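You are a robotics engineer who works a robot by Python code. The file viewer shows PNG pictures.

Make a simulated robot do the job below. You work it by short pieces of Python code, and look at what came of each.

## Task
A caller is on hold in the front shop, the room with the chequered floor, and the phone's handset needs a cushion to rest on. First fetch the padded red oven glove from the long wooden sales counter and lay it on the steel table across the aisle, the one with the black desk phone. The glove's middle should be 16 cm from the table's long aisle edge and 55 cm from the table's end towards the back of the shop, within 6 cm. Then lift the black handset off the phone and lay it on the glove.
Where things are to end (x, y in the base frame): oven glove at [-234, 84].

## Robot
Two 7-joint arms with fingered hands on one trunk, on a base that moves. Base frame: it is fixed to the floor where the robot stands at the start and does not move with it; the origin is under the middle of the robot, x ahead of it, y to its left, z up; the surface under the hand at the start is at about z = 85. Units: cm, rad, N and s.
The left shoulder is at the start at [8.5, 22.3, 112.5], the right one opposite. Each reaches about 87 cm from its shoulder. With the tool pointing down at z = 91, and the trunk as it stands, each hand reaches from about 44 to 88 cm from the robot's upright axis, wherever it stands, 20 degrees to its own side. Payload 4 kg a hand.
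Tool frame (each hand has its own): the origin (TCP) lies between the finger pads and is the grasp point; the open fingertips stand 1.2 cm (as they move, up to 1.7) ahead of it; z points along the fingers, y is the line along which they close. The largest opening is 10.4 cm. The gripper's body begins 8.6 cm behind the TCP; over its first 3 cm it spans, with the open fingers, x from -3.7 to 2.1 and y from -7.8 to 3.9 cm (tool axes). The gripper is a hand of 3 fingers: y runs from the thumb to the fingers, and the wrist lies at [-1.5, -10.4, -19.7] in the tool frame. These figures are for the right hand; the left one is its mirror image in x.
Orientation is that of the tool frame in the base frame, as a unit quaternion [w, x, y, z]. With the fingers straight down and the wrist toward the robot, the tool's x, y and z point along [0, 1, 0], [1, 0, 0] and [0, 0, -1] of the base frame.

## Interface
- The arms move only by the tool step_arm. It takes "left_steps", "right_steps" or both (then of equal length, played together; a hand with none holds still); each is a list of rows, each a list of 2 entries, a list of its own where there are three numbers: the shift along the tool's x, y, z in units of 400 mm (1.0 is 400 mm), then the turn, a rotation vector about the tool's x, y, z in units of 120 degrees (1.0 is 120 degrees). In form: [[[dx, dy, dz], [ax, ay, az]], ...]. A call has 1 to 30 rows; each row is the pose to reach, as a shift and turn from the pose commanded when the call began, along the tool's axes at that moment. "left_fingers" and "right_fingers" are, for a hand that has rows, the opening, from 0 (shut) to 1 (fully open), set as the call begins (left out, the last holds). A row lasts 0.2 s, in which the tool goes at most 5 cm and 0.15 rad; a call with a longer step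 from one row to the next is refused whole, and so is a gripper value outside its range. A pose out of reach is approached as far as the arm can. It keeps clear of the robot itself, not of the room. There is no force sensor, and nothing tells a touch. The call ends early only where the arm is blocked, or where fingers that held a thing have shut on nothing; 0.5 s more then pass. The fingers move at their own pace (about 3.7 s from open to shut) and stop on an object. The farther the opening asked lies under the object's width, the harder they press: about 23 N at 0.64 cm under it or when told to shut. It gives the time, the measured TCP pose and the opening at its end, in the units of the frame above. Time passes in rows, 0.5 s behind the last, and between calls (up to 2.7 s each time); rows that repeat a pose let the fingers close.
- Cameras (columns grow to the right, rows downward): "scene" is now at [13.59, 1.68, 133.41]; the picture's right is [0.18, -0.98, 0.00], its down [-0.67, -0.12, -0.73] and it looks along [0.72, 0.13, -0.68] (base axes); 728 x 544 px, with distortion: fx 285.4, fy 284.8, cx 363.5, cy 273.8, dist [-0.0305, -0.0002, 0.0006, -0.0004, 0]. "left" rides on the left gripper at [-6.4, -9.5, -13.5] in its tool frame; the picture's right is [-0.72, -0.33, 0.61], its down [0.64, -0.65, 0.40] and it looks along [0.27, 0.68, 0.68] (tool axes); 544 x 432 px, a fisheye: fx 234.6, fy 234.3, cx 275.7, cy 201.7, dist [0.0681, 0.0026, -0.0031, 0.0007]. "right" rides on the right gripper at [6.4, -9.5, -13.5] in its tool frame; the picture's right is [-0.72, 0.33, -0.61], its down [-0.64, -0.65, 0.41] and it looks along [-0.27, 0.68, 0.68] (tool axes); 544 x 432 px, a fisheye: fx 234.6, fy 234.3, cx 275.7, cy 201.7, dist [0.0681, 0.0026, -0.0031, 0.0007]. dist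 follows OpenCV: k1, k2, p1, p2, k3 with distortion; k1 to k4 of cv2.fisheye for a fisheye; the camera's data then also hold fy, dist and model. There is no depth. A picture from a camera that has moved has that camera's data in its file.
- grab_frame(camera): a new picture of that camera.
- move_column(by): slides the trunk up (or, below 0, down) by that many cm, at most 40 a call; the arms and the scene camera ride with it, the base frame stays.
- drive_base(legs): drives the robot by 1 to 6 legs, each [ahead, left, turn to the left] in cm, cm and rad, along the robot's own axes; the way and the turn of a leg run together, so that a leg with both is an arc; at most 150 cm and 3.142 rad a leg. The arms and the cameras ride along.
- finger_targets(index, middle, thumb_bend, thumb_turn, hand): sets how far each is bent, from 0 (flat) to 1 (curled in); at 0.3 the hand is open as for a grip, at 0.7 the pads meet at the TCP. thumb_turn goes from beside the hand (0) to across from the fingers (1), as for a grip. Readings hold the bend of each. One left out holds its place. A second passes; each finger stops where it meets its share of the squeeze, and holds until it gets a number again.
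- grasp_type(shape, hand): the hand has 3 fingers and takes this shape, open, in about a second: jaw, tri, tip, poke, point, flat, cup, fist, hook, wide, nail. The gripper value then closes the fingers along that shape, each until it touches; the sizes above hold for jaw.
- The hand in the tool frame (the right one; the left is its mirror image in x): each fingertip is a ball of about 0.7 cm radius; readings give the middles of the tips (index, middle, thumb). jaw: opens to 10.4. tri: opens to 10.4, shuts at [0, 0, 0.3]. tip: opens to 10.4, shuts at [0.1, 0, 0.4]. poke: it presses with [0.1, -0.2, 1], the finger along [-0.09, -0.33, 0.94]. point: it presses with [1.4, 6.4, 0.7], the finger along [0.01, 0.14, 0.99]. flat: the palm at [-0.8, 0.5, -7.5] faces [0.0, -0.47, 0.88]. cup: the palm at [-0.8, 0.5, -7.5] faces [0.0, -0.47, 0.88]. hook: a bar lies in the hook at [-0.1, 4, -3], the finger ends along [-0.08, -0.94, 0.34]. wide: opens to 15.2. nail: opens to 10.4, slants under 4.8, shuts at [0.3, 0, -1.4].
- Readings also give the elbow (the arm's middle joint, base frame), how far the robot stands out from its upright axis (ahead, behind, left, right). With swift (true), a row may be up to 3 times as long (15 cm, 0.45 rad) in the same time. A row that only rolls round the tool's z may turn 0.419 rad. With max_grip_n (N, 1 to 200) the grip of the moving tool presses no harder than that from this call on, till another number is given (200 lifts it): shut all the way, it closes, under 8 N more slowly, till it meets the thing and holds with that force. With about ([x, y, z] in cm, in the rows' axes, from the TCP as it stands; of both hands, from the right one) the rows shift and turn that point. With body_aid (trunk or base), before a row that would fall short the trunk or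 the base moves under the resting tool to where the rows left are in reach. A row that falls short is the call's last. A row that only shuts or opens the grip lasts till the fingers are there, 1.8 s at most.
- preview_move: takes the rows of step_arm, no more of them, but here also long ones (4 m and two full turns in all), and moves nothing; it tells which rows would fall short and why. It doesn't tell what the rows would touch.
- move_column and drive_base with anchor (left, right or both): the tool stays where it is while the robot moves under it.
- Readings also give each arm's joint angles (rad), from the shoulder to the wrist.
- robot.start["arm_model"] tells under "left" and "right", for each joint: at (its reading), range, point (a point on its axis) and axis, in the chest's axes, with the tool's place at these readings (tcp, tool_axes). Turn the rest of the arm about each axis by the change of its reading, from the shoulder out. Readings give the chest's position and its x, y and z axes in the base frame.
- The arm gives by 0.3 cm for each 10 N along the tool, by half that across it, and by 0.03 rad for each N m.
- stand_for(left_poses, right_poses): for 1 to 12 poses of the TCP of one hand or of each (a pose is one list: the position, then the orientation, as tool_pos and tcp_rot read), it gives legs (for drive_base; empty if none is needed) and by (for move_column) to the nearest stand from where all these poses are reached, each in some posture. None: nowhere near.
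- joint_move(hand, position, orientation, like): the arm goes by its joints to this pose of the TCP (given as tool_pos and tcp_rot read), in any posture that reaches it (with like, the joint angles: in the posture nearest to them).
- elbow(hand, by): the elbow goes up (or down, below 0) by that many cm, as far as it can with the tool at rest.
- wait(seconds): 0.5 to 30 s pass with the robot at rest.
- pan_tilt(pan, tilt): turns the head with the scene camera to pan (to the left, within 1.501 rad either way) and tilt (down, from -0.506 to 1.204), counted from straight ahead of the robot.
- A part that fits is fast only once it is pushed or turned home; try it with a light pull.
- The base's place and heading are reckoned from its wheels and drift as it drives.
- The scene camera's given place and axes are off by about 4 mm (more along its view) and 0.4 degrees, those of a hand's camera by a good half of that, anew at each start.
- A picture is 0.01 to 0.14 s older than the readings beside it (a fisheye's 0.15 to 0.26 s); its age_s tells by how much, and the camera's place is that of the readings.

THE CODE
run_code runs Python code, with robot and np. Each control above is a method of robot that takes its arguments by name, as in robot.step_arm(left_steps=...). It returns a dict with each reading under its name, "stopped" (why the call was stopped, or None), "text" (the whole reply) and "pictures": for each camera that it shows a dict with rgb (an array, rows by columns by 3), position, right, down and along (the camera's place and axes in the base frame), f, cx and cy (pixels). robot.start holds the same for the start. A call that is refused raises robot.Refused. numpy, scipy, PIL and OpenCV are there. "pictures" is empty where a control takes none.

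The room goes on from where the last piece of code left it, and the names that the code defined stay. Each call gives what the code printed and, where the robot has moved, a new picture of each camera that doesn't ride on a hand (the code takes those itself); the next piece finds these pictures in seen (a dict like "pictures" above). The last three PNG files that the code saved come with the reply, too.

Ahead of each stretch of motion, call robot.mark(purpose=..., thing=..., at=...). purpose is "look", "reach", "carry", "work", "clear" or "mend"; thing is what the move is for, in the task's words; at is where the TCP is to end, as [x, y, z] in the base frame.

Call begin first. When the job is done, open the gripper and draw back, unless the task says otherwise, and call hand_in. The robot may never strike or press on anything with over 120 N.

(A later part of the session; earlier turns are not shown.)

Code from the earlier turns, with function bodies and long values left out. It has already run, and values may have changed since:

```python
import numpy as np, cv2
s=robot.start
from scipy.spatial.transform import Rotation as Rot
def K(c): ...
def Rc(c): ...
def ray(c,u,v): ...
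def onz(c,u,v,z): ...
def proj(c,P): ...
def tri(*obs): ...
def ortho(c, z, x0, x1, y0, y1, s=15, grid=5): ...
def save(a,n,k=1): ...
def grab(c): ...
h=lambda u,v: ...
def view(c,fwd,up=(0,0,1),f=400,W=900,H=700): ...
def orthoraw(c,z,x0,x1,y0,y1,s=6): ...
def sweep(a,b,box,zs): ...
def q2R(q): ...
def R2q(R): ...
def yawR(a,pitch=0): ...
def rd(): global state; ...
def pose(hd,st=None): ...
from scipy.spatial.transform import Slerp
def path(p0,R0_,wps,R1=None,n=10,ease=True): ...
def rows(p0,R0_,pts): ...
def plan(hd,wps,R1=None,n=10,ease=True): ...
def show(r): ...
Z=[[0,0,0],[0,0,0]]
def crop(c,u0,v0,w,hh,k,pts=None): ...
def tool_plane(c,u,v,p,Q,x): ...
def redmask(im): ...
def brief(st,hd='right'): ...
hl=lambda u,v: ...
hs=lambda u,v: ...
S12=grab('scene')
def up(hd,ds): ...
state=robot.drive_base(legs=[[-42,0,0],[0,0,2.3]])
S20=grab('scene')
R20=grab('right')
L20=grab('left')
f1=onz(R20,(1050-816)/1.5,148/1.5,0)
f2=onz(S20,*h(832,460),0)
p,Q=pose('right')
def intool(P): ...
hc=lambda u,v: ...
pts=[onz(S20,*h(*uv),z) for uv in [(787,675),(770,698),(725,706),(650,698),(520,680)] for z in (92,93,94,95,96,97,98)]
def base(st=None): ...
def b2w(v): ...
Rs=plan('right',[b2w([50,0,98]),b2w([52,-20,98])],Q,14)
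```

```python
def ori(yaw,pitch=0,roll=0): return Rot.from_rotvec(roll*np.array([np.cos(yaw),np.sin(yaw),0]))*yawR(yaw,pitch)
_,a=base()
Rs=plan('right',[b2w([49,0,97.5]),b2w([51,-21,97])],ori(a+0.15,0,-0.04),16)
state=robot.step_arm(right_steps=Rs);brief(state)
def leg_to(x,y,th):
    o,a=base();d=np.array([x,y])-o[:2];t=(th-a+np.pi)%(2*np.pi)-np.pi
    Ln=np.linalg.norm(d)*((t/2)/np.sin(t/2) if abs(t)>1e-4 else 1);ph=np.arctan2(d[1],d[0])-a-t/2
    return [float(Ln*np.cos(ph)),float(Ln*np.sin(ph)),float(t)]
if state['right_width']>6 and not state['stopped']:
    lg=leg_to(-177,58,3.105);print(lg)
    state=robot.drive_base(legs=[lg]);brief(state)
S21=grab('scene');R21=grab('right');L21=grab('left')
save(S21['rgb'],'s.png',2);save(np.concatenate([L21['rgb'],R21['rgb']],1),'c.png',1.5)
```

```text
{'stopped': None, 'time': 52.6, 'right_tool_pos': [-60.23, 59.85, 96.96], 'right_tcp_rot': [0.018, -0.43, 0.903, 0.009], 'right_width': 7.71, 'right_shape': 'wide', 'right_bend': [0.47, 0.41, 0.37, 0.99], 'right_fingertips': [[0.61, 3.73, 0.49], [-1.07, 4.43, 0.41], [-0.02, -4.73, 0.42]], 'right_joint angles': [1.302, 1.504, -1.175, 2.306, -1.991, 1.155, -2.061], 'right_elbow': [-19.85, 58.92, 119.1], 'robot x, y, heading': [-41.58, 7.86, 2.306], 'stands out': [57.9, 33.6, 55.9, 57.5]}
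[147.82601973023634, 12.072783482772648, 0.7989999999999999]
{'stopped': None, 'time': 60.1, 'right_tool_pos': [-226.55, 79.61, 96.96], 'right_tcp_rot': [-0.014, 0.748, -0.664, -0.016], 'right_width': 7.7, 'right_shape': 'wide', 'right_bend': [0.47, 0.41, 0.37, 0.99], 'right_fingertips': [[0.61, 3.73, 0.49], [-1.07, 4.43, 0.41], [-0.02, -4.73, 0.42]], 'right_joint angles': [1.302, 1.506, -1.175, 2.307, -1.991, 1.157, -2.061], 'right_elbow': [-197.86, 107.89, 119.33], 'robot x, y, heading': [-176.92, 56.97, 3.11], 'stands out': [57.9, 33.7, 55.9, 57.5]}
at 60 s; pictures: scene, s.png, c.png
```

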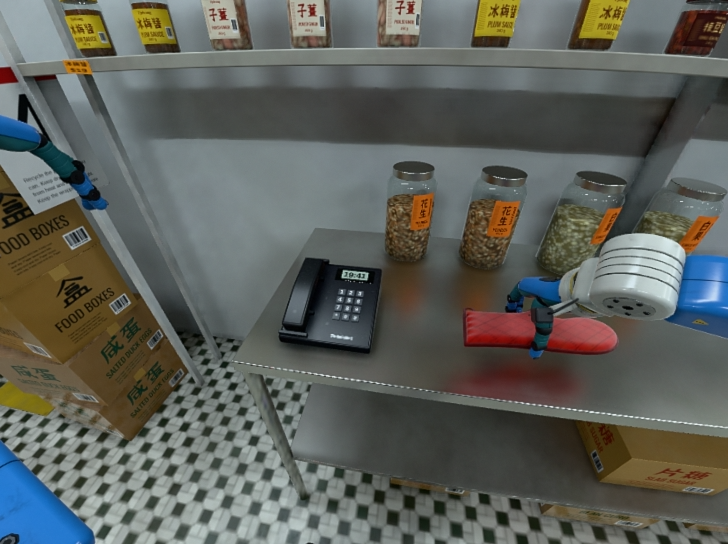

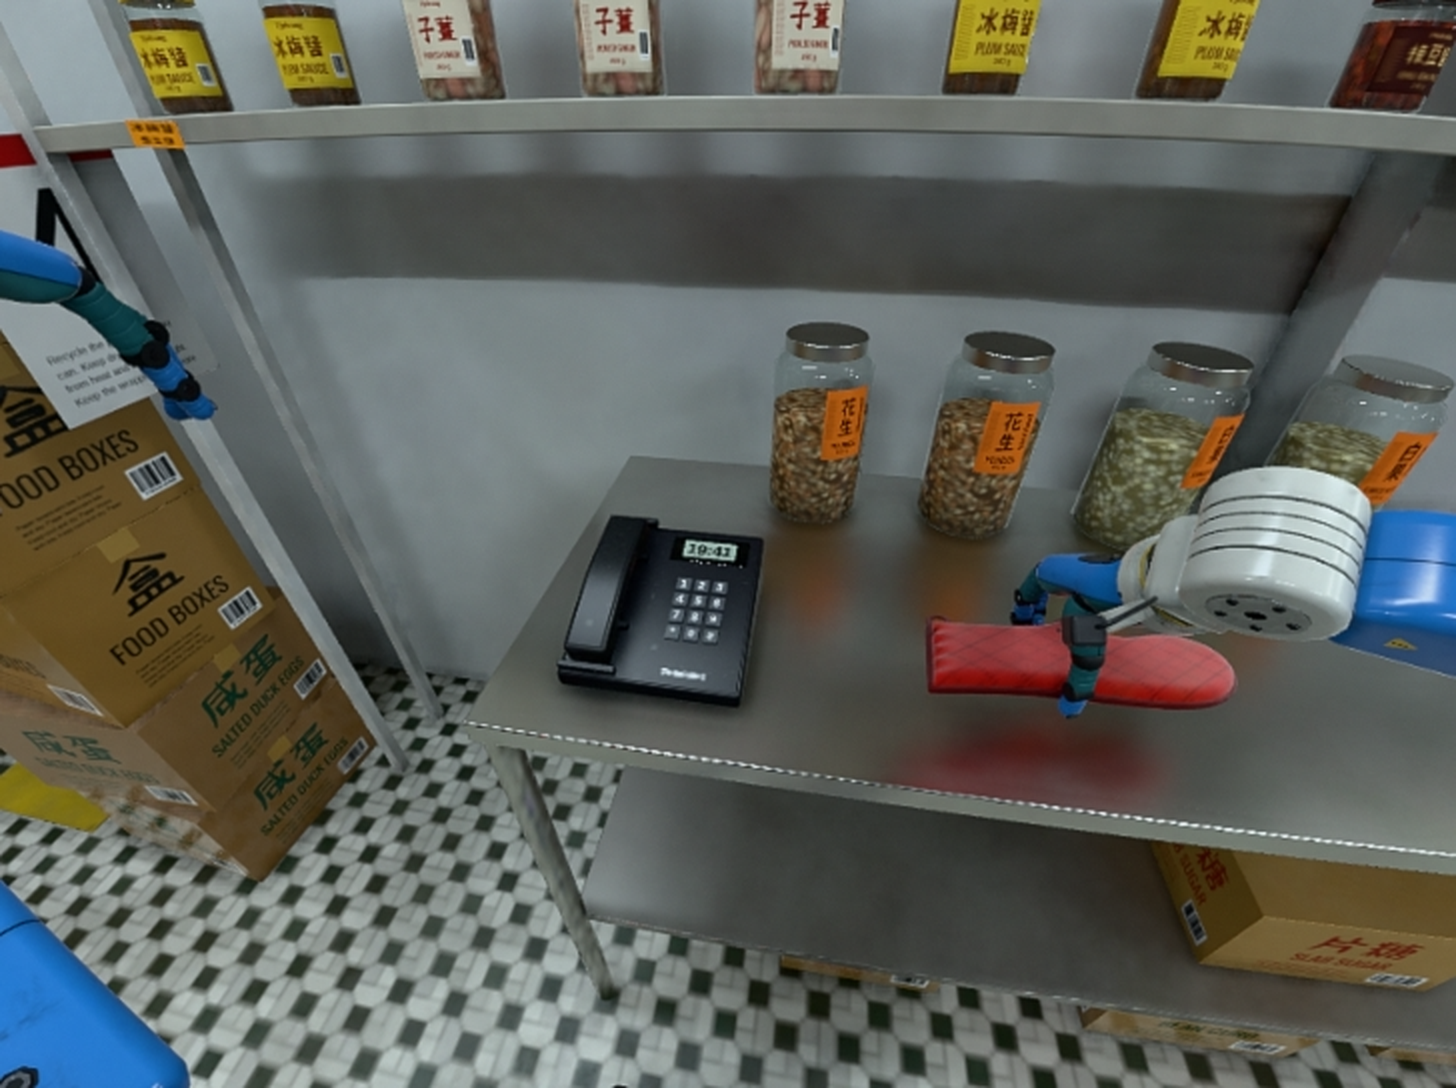

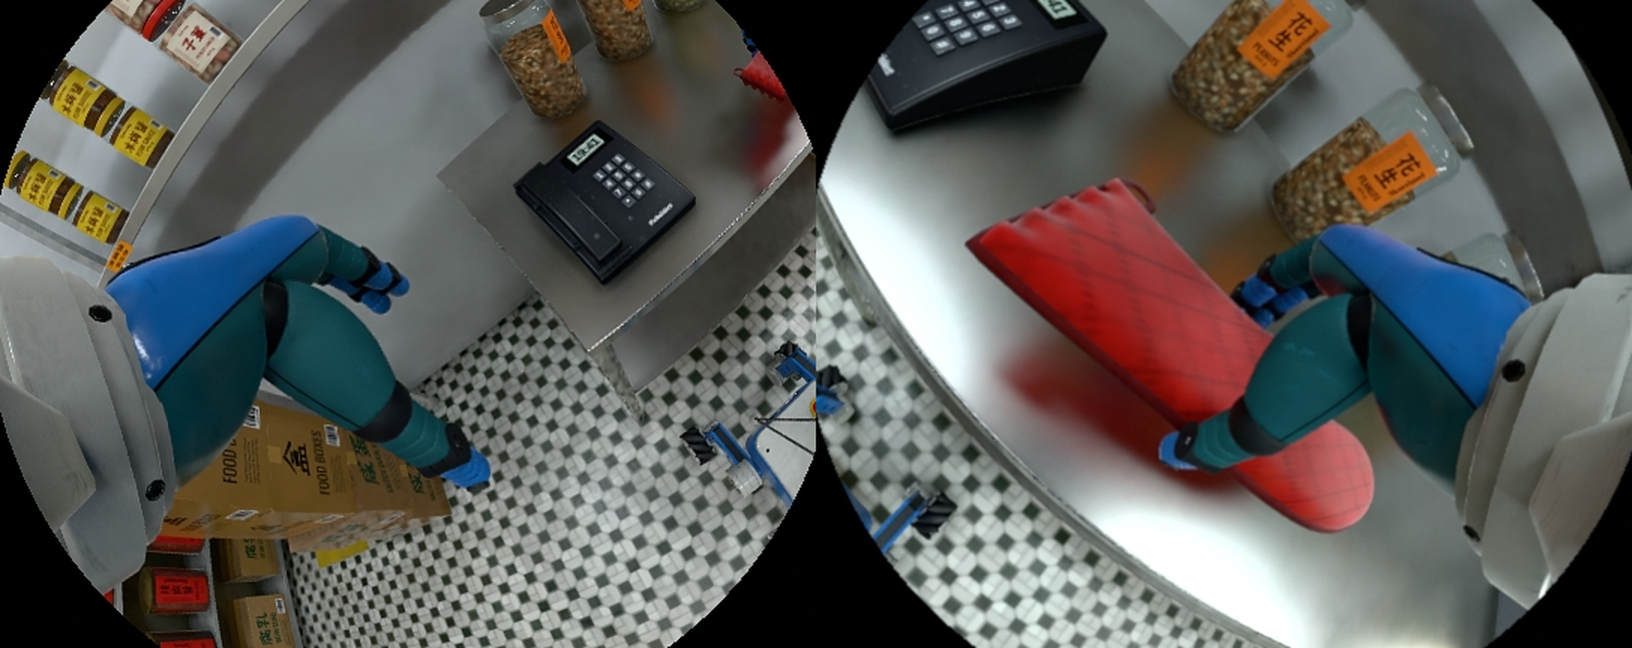

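```python
def avg(cn,n=4):
    L=[grab(cn) for _ in range(n)];c=dict(L[-1]);c['rgb']=np.mean([x['rgb'].astype(float) for x in L],0).round().astype(np.uint8);return c
S21=avg('scene');R21=avg('right');L21=avg('left')
print('corner',tri((S21,*h(462,723)),(L21,*hc(589,350))))
print('back corner',tri((S21,*h(630,456)),(L21,*hc(437,176))))
print('phone FR bottom',tri((S21,*h(739,708)),(L21,*hc(694,204)),(R21,*hc(893-816,132))))
print('phone BR top',tri((S21,*h(764,538)),(L21,*hc(598,120)),(R21,*hc(1107-816,32))))
print('shelf tag',tri((S21,*h(155,134)),(L21,*hc(119,256))))
def crop2(c,u0,v0,w,hh,k,pts=None,g=0.5):
    c2=dict(c);c2['rgb']=(255*(c['rgb']/255.)**(g/0.7)).astype(np.uint8);return crop(c2,u0,v0,w,hh,k,pts)
save(crop2(S21,220,240,180,140,8),'a.png');save(crop2(L21,330,70,150,175,7),'b.png');save(crop2(R21,20,0,190,110,7),'c.png')
```

```text
corner (array([-220.84,   26.63,   87.91]), [0.4, 0.4])
back corner (array([-275.71,   28.8 ,   88.15]), [0.62, 0.62])
phone FR bottom (array([-226.01,   52.89,   87.82]), [0.38, 0.41, 0.03])
phone BR top (array([-245.03,   53.74,   94.92]), [0.39, 0.42, 0.05])
shelf tag (array([-258.13,  -16.46,  135.25]), [0.65, 0.65])
at 60 s; pictures: a.png, b.png, c.png
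```

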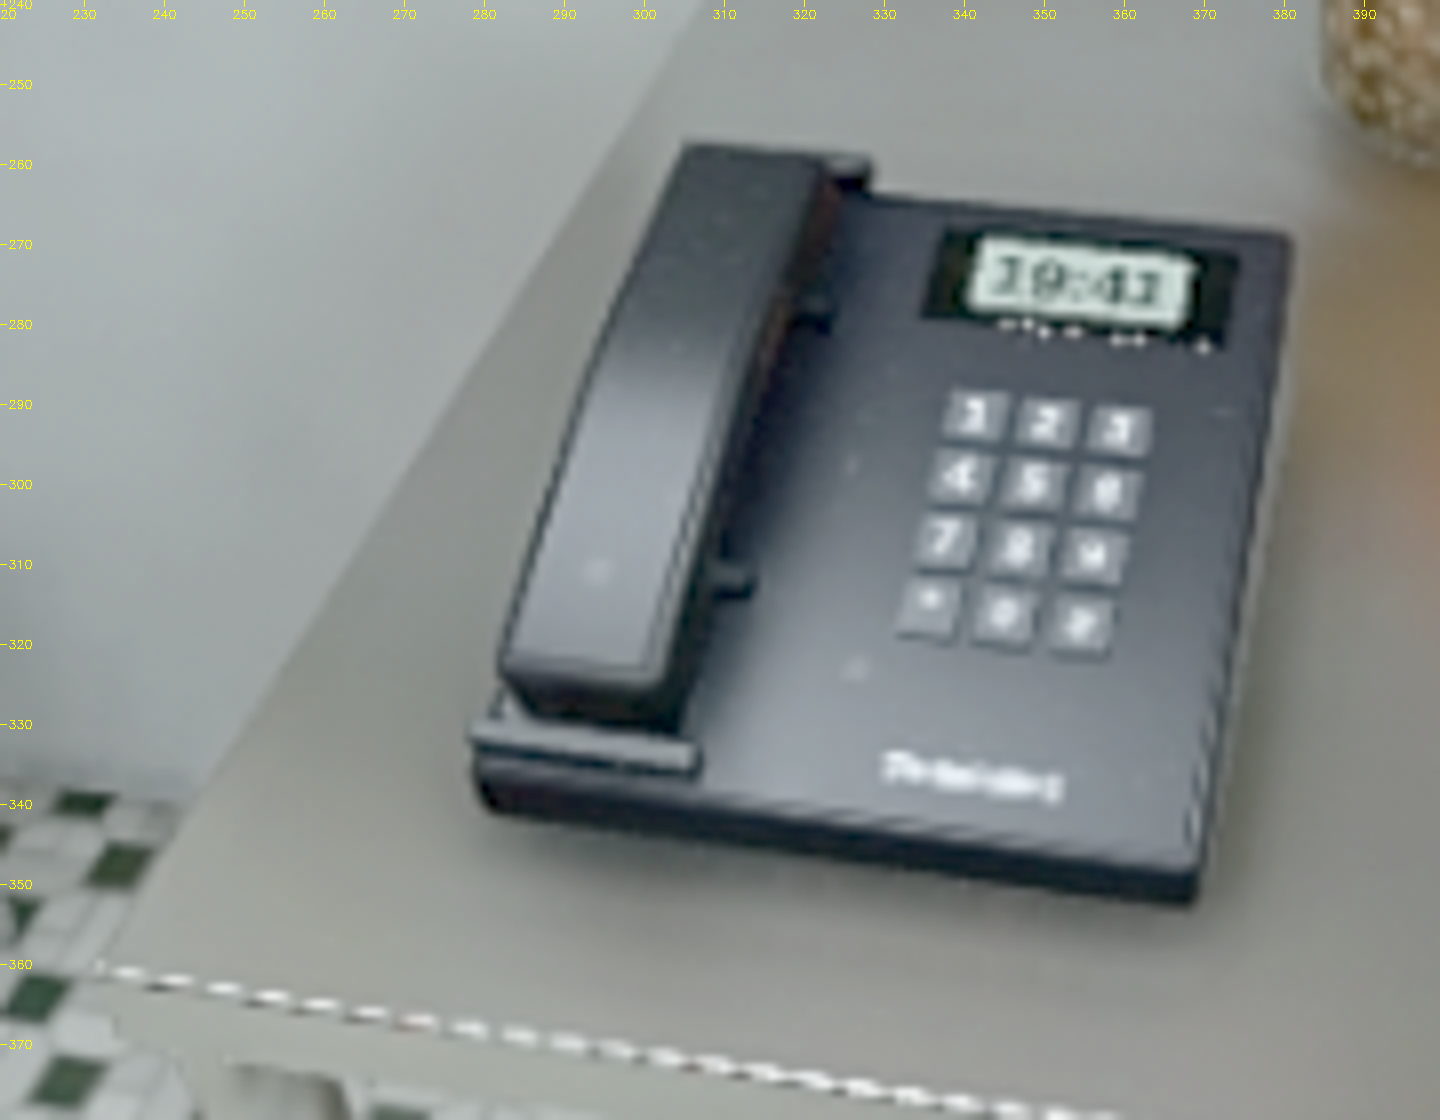

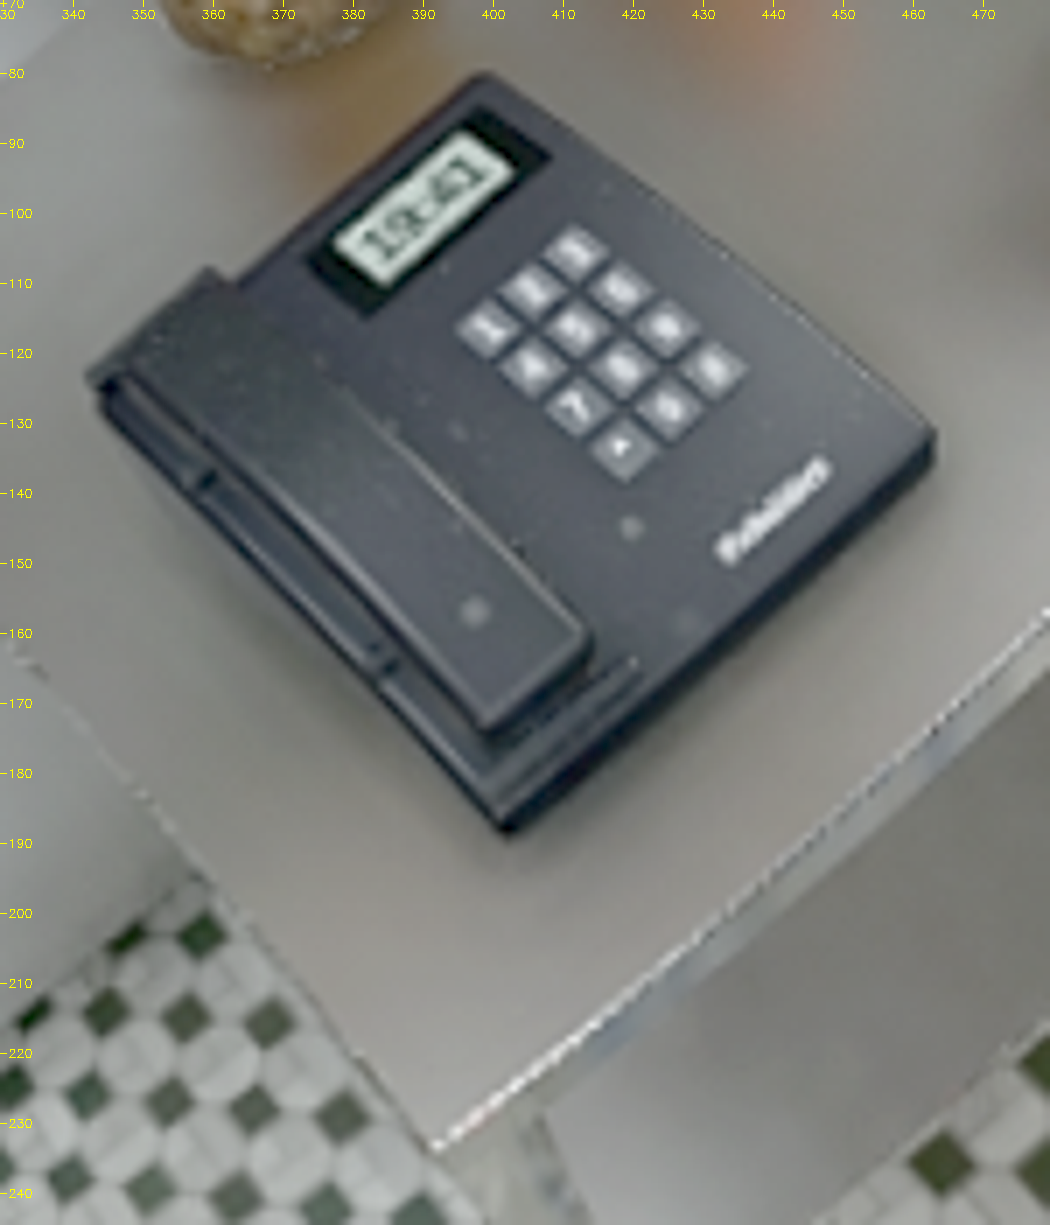

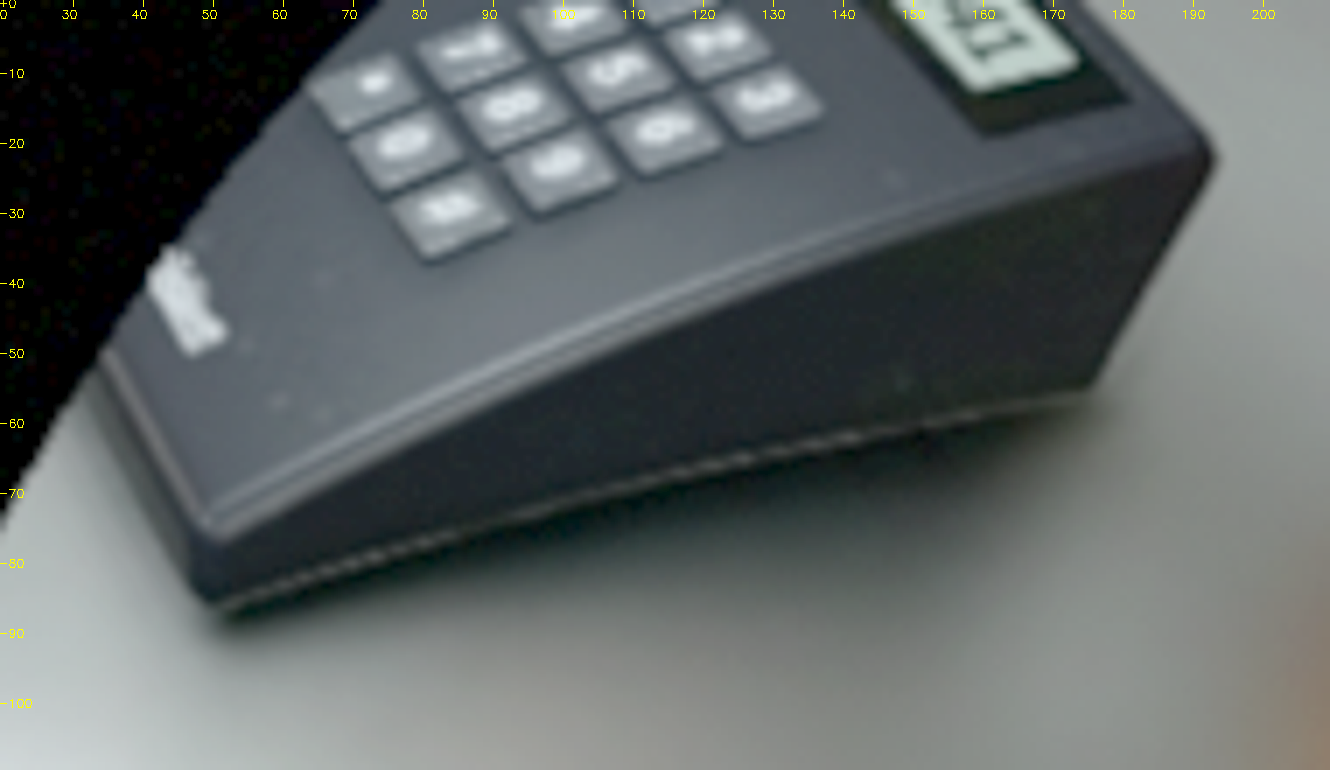

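```python
TZ=87.9
E=np.array([onz(S21,*h(*uv),TZ) for uv in [(462,722),(700,757),(1000,800),(1250,832),(1440,851)]]);print(E.round(1))
EL=np.array([onz(L21,*uv,TZ) for uv in [(391.5,233.5),(430,203),(479,157)]]);print(EL.round(1))
k=np.polyfit(E[:,1],E[:,0],1)[0];print('edge slope',k)
C=np.array([-220.8,26.6,TZ]);al=np.array([0.037,1,0]);al/=np.linalg.norm(al);inn=np.array([-al[1],al[0],0])
T=C+55*al+16*inn;print('target',T)
P=np.array([-233.5,78.3,89.4]);PQ=ori(3.105+0.17,0,-0.06)
Rs=plan('right',[[-231.3,78.8,94.5],[-233.3,78.35,91.3],P],PQ,10)
pv=robot.preview_move(right_steps=Rs);print(pv['text'])
assert 'every row is in reach' in pv['text'] and abs(k-0.037)<0.025
robot.mark(purpose='carry',thing='oven glove',at=P.tolist())
state=robot.step_arm(right_steps=Rs);brief(state)
S22=grab('scene');R22=grab('right');L22=grab('left')
save(R22['rgb'],'right.png',2);save(crop(S22,400,240,220,160,5),'c.png')
```

```text
[[-220.5   26.5   87.9]
 [-219.7   49.9   87.9]
 [-218.6   76.    87.9]
 [-217.8   96.3   87.9]
 [-217.5  111.7   87.9]]
[[-221.3   26.6   87.9]
 [-220.7   36.5   87.9]
 [-220.3   51.    87.9]]
edge slope 0.03687529487680782
target [-234.75545076   82.1539863    87.9       ]
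every row is in reach
right fingertips at the last pose, as now bent (base frame): [[-237.3, 77.3, 88.8], [-238.2, 78.9, 89.0], [-229.2, 79.0, 88.9]]
{'stopped': None, 'time': 62.9, 'right_tool_pos': [-233.66, 78.23, 89.4], 'right_tcp_rot': [-0.02, 0.751, -0.66, -0.022], 'right_width': 7.7, 'right_shape': 'wide', 'right_bend': [0.47, 0.41, 0.37, 0.99], 'right_fingertips': [[0.61, 3.73, 0.49], [-1.07, 4.43, 0.41], [-0.02, -4.73, 0.42]], 'right_joint angles': [1.211, 1.265, -1.258, 2.053, -2.189, 1.087, -2.084], 'right_elbow': [-203.78, 105.25, 114.23], 'robot x, y, heading': [-176.9, 56.98, 3.11], 'stands out': [64.8, 33.7, 55.9, 54.6]}
at 63 s; pictures: scene, right.png, c.png
```

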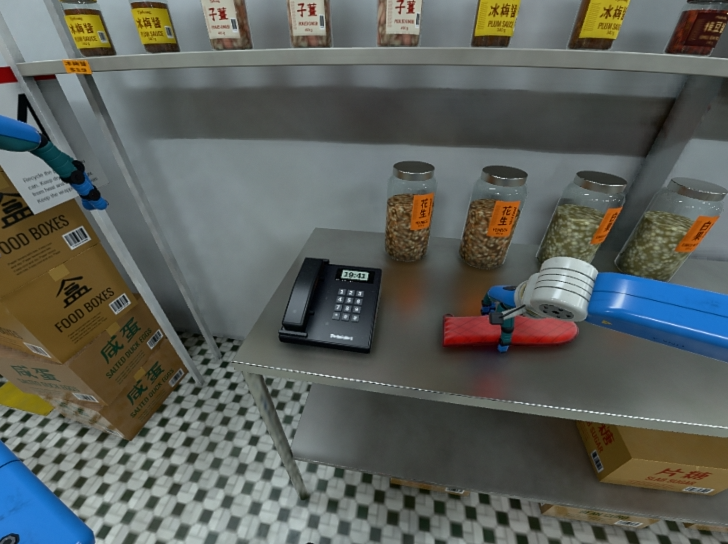

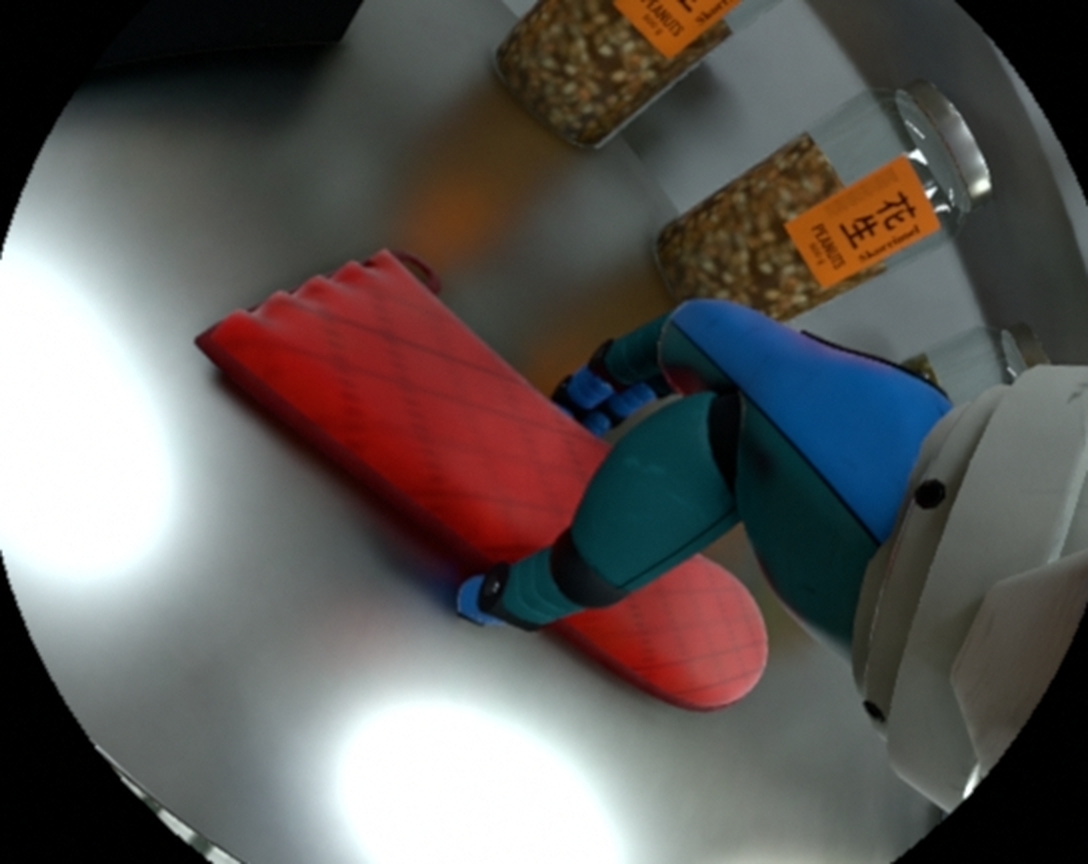

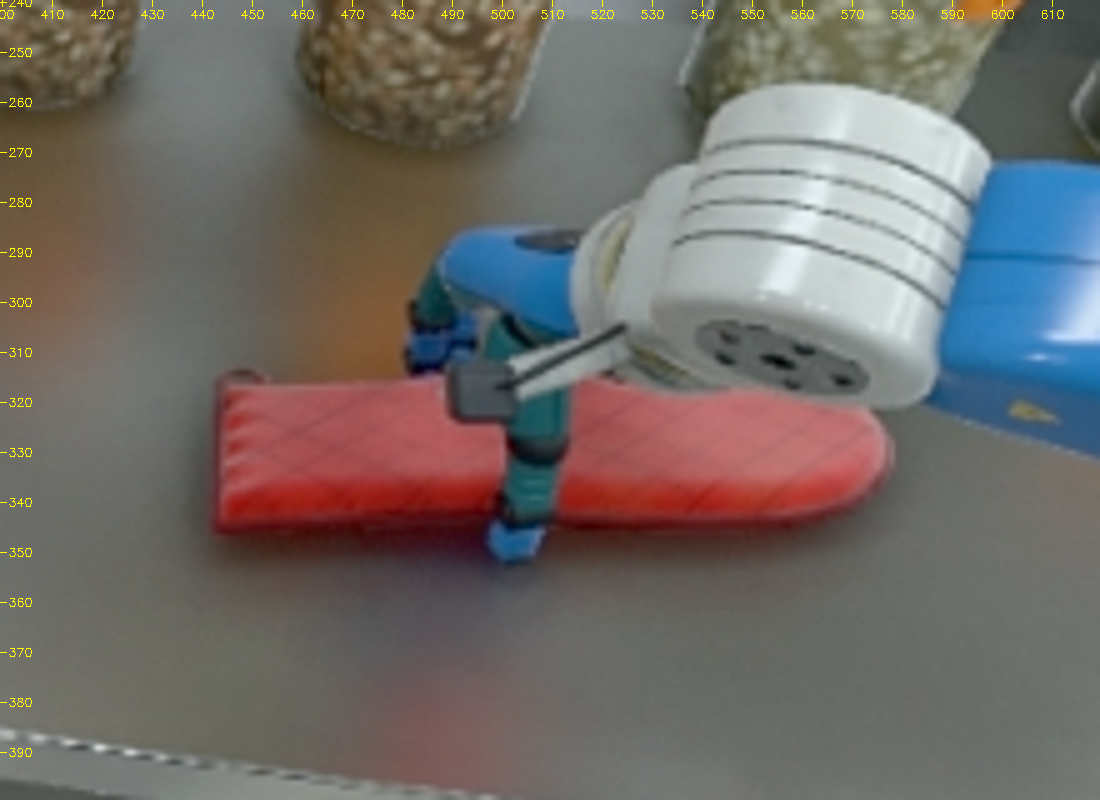

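```python
robot.mark(purpose='clear',thing='oven glove',at=[-233.5,77,97])
state=robot.step_arm(right_steps=[Z],right_fingers=0.97);brief(state)
S23=grab('scene');R23=grab('right');L23=grab('left')
cs=lambda x,y:(S21,220+x/8-.5,240+y/8-.5)
cl=lambda x,y:(L21,330+x/7-.5,70+y/7-.5)
cr=lambda x,y:(R21,20+x/7-.5,y/7-.5)
for n,o in dict(k3=[cs(1120,428),cl(577,252),cr(765,98)],kh=[cs(1081,623),cl(715,368),cr(448,208)],ks=[cs(931,601),cl(622,446),cr(374,82)]).items():
    print(n,'SL',tri(o[0],o[1]),'LR',tri(o[1],o[2]),'SR',tri(o[0],o[2]))
for n,o in dict(k1=[cs(977,414),cl(490,328)],FL=[cs(503,668),cl(487,727)],FR=[cs(662,680),cl(590,635)],spot=[cs(598,570),cl(474,611)],BL=[cs(686,152),cl(122,372)],basespot=[cs(853,462),cl(458,431)],basespot2=[cs(856,668),cl(630,526)],ridgeBR=[cs(871,160),cl(210,268)],ridgeFR=[cs(698,750),cl(632,660)],phFL=[cs(484,808),cl(507,838)]).items(): print(n,tri(*o))
save(R23['rgb'],'right.png',2);save(crop(S23,400,240,220,160,5,np.array([T+[0,0,2]])),'c.png')
```

```text
{'stopped': None, 'time': 64.6, 'right_tool_pos': [-233.67, 78.28, 89.38], 'right_tcp_rot': [-0.019, 0.752, -0.659, -0.022], 'right_width': 14.84, 'right_shape': 'wide', 'right_bend': [0.16, 0.17, 0.0, 1.0], 'right_fingertips': [[0.63, 7.96, -1.23], [-1.1, 8.07, -1.24], [-0.05, -8.1, -1.29]], 'right_joint angles': [1.21, 1.267, -1.258, 2.053, -2.19, 1.082, -2.084], 'right_elbow': [-203.97, 105.34, 114.44], 'robot x, y, heading': [-176.9, 56.98, 3.11], 'stands out': [67.1, 33.7, 55.9, 54.7]}
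k3 SL (array([-237.08,   49.5 ,   93.85]), [0.41, 0.41]) LR (array([-237.31,   49.67,   93.79]), [0.26, 0.26]) SR (array([-237.27,   49.35,   93.33]), [0.13, 0.13])
kh SL (array([-231.38,   49.26,   92.14]), [0.4, 0.4]) LR (array([-231.54,   49.42,   92.13]), [0.26, 0.26]) SR (array([-231.45,   49.09,   91.66]), [0.1, 0.1])
ks SL (array([-231.75,   45.29,   92.07]), [0.4, 0.4]) LR (array([-231.88,   45.4 ,   92.18]), [0.22, 0.22]) SR (array([-231.73,   45.12,   91.77]), [0.16, 0.16])
k1 (array([-237.32,   45.54,   93.76]), [0.43, 0.43])
FL (array([-227.5 ,   35.45,   92.73]), [0.37, 0.37])
FR (array([-227.4 ,   39.5 ,   92.85]), [0.3, 0.3])
spot (array([-229.64,   37.42,   94.28]), [0.39, 0.39])
BL (array([-243.67,   35.94,   97.33]), [0.41, 0.41])
basespot (array([-235.95,   42.32,   92.82]), [0.4, 0.4])
basespot2 (array([-230.07,   43.63,   91.14]), [0.41, 0.41])
ridgeBR (array([-245.31,   41.01,   96.46]), [0.51, 0.51])
ridgeFR (array([-226.89,   40.32,   91.  ]), [0.3, 0.3])
phFL (array([-226.82,   34.37,   88.11]), [0.4, 0.4])
at 65 s; pictures: scene, right.png, c.png
```

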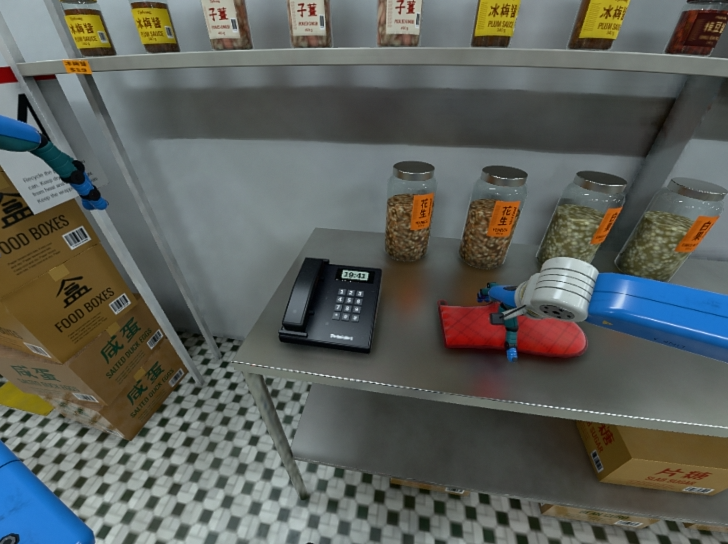

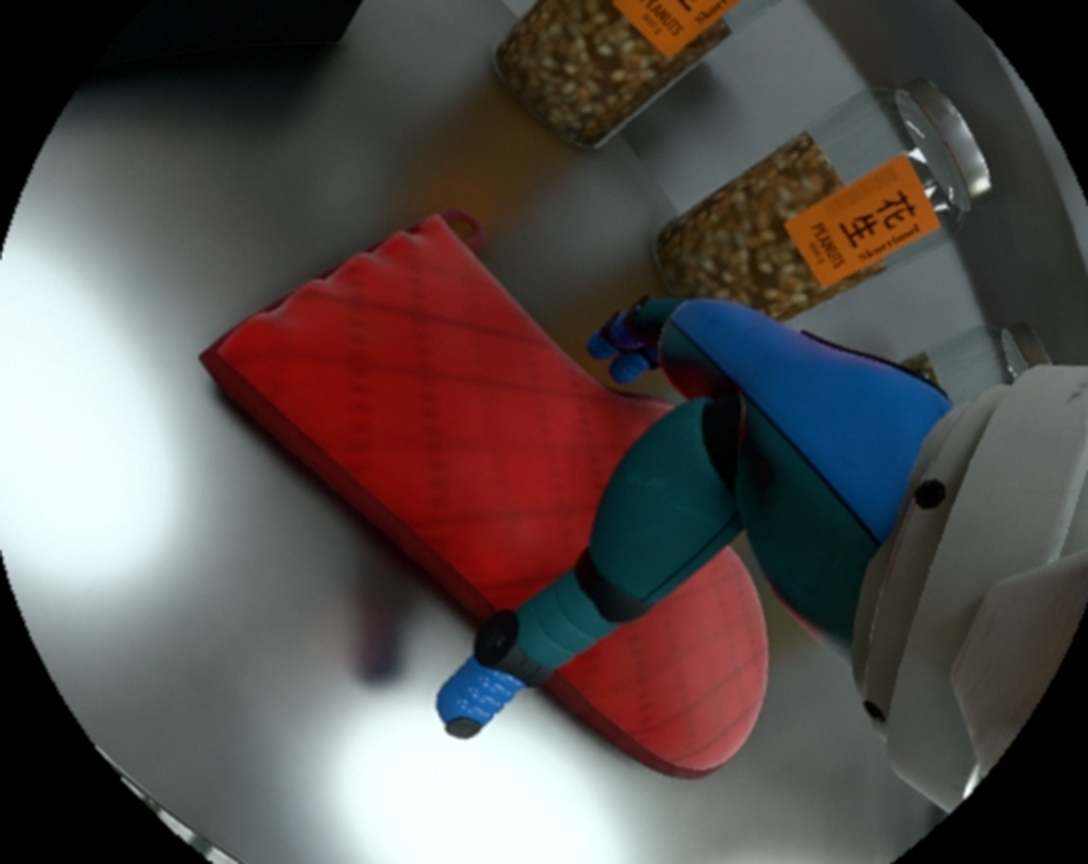

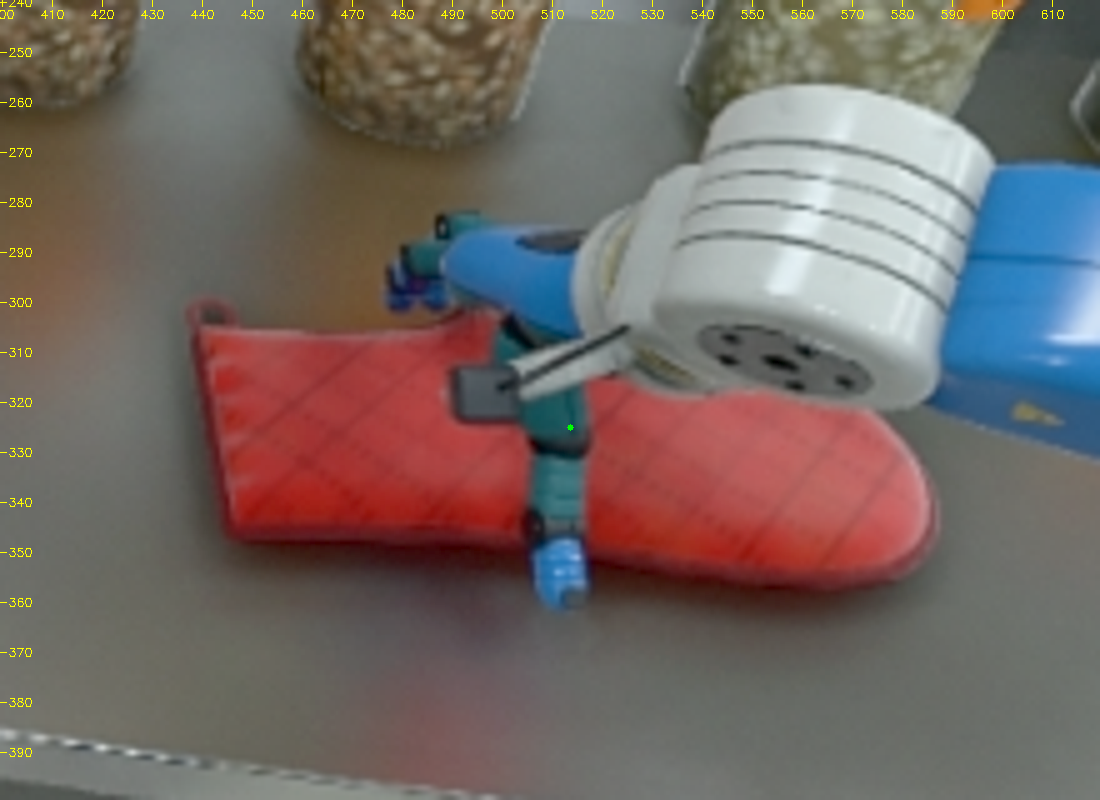

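```python
HY=3.105+np.pi/2
HQ=ori(HY,0,-0.275);print(HQ.as_matrix().round(2))
H=np.array([-235.5,37.8,95.2]);PRE=H+HQ.apply([0,0,-7])
p0,Q0=pose('right')
pts=path(p0,Q0,[[-233.6,78,93.5],[-233.3,72,99],[-233,55,103],PRE],HQ,20)
tt=np.clip((np.arange(1,21)-2)/18,0,1);tt=.6*tt+.4*(3*tt**2-2*tt**3);sl=Slerp([0,1],Rot.concatenate([Q0,HQ]))
pts=[(pp,sl(min(t_,1))) for (pp,_),t_ in zip(pts,tt)]
print(np.array([x for x,_ in pts[:5]]).round(1))
Rs=rows(p0,Q0,pts)
pv=robot.preview_move(right_steps=Rs+rows(p0,Q0,[(H,HQ)]));print(pv['text'])
if 'every row is in reach' in pv['text']:
    robot.mark(purpose='reach',thing='handset',at=H.tolist())
    state=robot.step_arm(right_steps=Rs);brief(state)
    S24=avg('scene');R24=avg('right');L24=avg('left')
    save(crop2(R24,0,0,544,432,2,np.array([H])),'right.png');save(ortho(S24,89.2,-255,-212,20,105,14)[::-1,::-1].copy(),'o.png')
```

```text
[[ 0.96 -0.04 -0.27]
 [-0.04 -1.    0.01]
 [-0.27  0.   -0.96]]
[[-233.7   78.2   90.8]
 [-233.6   78.1   92.5]
 [-233.6   77.8   94.2]
 [-233.5   76.6   95.9]
 [-233.4   74.5   97.6]]
right hand would fall short: row 16, 17, 18, 19, 20, 21 (row 16: joint 7 at its end (1 is at the shoulder); short by 1.7 cm and 0.052 rad; another posture of the arm reaches the last pose; with body_aid the robot looks for a place from which the rows are in reach)
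right fingertips at the last pose, as now bent (base frame): [[-234.8, 29.8, 96.1], [-236.5, 29.8, 96.6], [-234.8, 46.0, 96.4]]
at 65 s; pictures: scene
```

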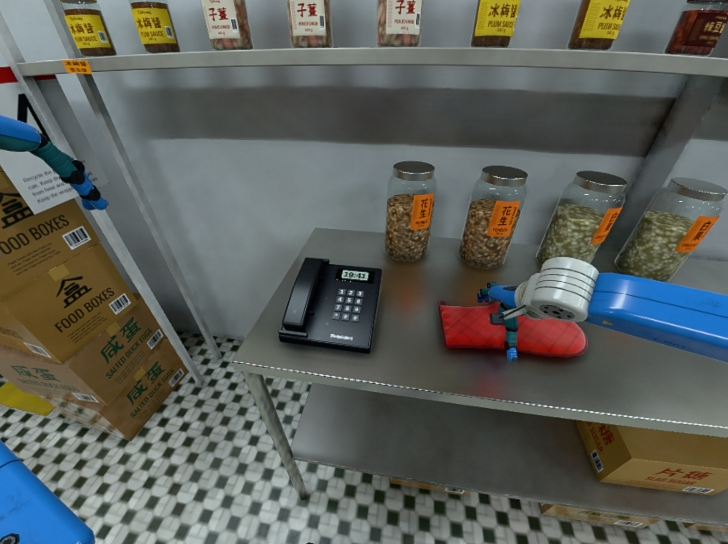

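```python
LY=3.105-np.pi/2
LQ=ori(LY,0,0.275);print(LQ.as_matrix().round(2))
LPRE=H+LQ.apply([0,0,-7])
pl,Ql=pose('left');print(pl)
ptsL=path(pl,Ql,[[-224,29,114],LPRE],LQ,16)
print(robot.preview_move(left_steps=rows(pl,Ql,ptsL+[(H,LQ)]))['text'])
for yy,yaw in [(82,0),(82,-0.2),(76,0),(70,0),(64,0)]:
    Qp=ori(3.105+yaw)
    rest=[(H,LQ),(H+[1,0,8],LQ)]+path(H+[1,0,8],LQ,[[-233.5,yy,101]],Qp,6)+[(np.array([-233.5,yy,92.5]),Qp)]
    print(yy,yaw,robot.preview_move(left_steps=rows(pl,Ql,ptsL+rest))['text'].split('\n')[0])
from scipy.optimize import least_squares
def fk(hd,q):
    m=s['arm_model'][hd];R=Rot.identity();t=np.zeros(3);Ps=[]
    for i in range(7):
        pt=np.array(m['point'][i]);Ps.append(R.apply(pt)+t)
        r=Rot.from_rotvec(np.array(m['axis'][i])*(q[i]-m['at'][i]))
        t=t+R.apply(pt-r.apply(pt));R=R*r
    A=np.array(state['chest axes']).T;c=np.array(state['chest position'])
    return A@(R.apply(m['tcp'])+t)+c,Rot.from_matrix(A)*R*Rot.from_matrix(np.array(m['tool_axes']).T),(A@np.array(Ps).T).T+c
print(fk('right',state['right_joint angles'])[0],state['right_tool_pos'])
def ik(hd,P,Q,q0,ez):
    f=lambda q:(lambda r:np.r_[r[0]-P,30*(r[1]*Q.inv()).as_rotvec(),.3*(r[2][3][2]-ez)])(fk(hd,q))
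    r=least_squares(f,q0);return r.x.round(2),round(r.cost,3)
for ez in (100,105,110,115,120,125,130): print(ez,ik('right',H,HQ,[1.5,.4,-1.3,1.4,-2.2,.7,-2.8],ez))
```

```text
[[-0.96  0.04 -0.27]
 [ 0.04  1.    0.01]
 [ 0.27  0.   -0.96]]
[-212.94   18.89  121.16]
every row is in reach
left fingertips at the last pose, as now bent (base frame): [[-234.7, 43.8, 94.8], [-236.4, 43.9, 95.1], [-235.7, 32.1, 95.0]]
82 0 left hand would fall short: row 24, 25 (row 24: the arm would meet the other arm; short by 5.3 cm and 0.175 rad; the last pose is in reach with the trunk moved by -20.0 cm; with body_aid the robot looks for a place from which the rows are in reach)
82 -0.2 left hand would fall short: row 24, 25 (row 24: the arm would meet the other arm; short by 4.4 cm and 0.14 rad; the last pose is in reach with the trunk moved by -20.0 cm; with body_aid the robot looks for a place from which the rows are in reach)
76 0 left hand would fall short: row 25 (row 25: the arm would meet the other arm; short by 7.5 cm and 0.0 rad; the last pose is in reach with the trunk moved by -10.0 cm; with body_aid the robot looks for a place from which the rows are in reach)
70 0 left hand would fall short: row 25 (row 25: the arm would meet the other arm; short by 5.8 cm and 0.0 rad; the last pose is in reach with the trunk moved by -10.0 cm; with body_aid the robot looks for a place from which the rows are in reach)
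64 0 every row is in reach
[-233.49667073   78.51117159   89.55424938] [-233.67, 78.28, 89.38]
100 (array([ 1.15, -0.1 , -0.46,  1.22, -2.36,  1.44, -3.8 ]), np.float64(0.0))
105 (array([ 1.3 ,  0.12, -0.8 ,  1.23, -2.02,  1.23, -3.64]), np.float64(0.0))
110 (array([ 1.45,  0.24, -1.06,  1.24, -1.78,  1.04, -3.57]), np.float64(0.0))
115 (array([ 1.61,  0.31, -1.3 ,  1.24, -1.55,  0.86, -3.55]), np.float64(0.0))
120 (array([ 1.78,  0.33, -1.56,  1.24, -1.27,  0.68, -3.59]), np.float64(0.0))
125 (array([ 1.97,  0.31, -1.85,  1.24, -0.84,  0.5 , -3.77]), np.float64(0.0))
130 (array([ 2.24,  0.15, -2.28,  1.23,  0.26,  0.4 , -4.49]), np.float64(0.0))
at 65 s; pictures: scene
```

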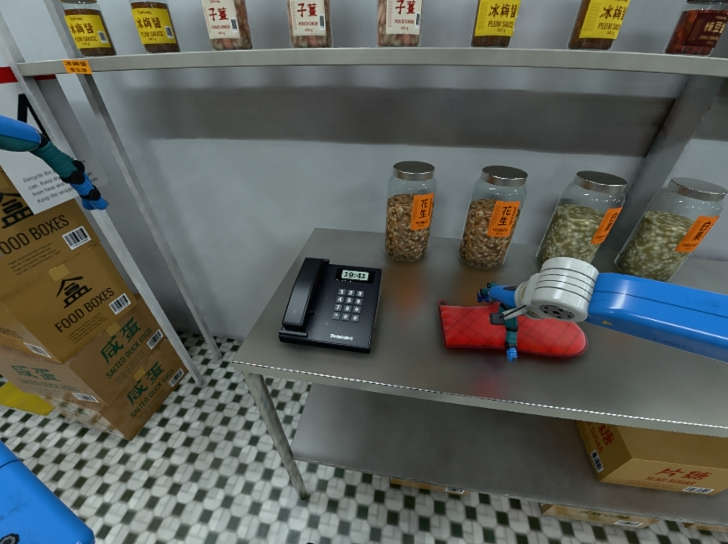

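```python
p0,Q0=pose('right');RP=b2w([43,-43,104]);print(RP)
ptsR=path(p0,Q0,[[-233.6,78.4,93.5],[-230,84,99.5],RP],ori(3.105-0.15),16)
Rs=rows(p0,Q0,ptsR);Ls=rows(pl,Ql,ptsL)
pv=robot.preview_move(left_steps=Ls,right_steps=Rs);print(pv['text'])
if 'every row is in reach' in pv['text']:
    robot.mark(purpose='reach',thing='handset',at=H.tolist())
    state=robot.step_arm(left_steps=Ls,right_steps=Rs,left_fingers=0.75);brief(state,'left');brief(state)
    S24=avg('scene');R24=avg('right');L24=avg('left')
    save(crop2(L24,0,0,544,432,2,np.array([H])),'left.png');save(ortho(S24,89.2,-255,-212,20,105,14),'o.png');save(R24['rgb'],'right.png',2)
```

```text
[-218.52028459  101.31680086  104.        ]
every row is in reach
left fingertips at the last pose, as now bent (base frame): [[-232.8, 43.7, 101.5], [-234.5, 43.8, 101.9], [-233.8, 32.0, 101.8]]
right fingertips at the last pose, as now bent (base frame): [[-226.6, 102.3, 105.2], [-226.4, 104.0, 105.2], [-210.7, 99.9, 105.3]]
{'stopped': None, 'time': 69.0, 'left_tool_pos': [-233.54, 38.05, 102.05], 'left_tcp_rot': [-0.138, 0.017, 0.99, 0.002], 'left_width': 7.6, 'left_shape': 'jaw', 'left_bend': [0.4, 0.4, 0.41, 0.99], 'left_fingertips': [[-0.59, 4.58, 0.37], [1.15, 4.64, 0.42], [0.07, -4.68, 0.31]], 'left_joint angles': [1.168, 1.358, -0.895, 1.785, 2.046, -1.134, -1.021], 'left_elbow': [-204.25, 8.55, 115.97], 'robot x, y, heading': [-176.9, 56.98, 3.11], 'stands out': [58.7, 33.7, 56.0, 58.1]}
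{'stopped': None, 'time': 69.0, 'right_tool_pos': [-218.69, 101.29, 104.01], 'right_tcp_rot': [0.0, -0.639, 0.769, 0.002], 'right_width': 14.88, 'right_shape': 'wide', 'right_bend': [0.16, 0.17, 0.0, 1.0], 'right_fingertips': [[0.63, 7.96, -1.23], [-1.12, 8.13, -1.14], [-0.05, -8.1, -1.29]], 'right_joint angles': [1.279, 2.227, -1.213, 2.248, -1.52, 0.915, -2.52], 'right_elbow': [-176.47, 107.56, 125.8], 'robot x, y, heading': [-176.9, 56.98, 3.11], 'stands out': [58.7, 33.7, 56.0, 58.1]}
at 69 s; pictures: scene, left.png, o.png, right.png
```

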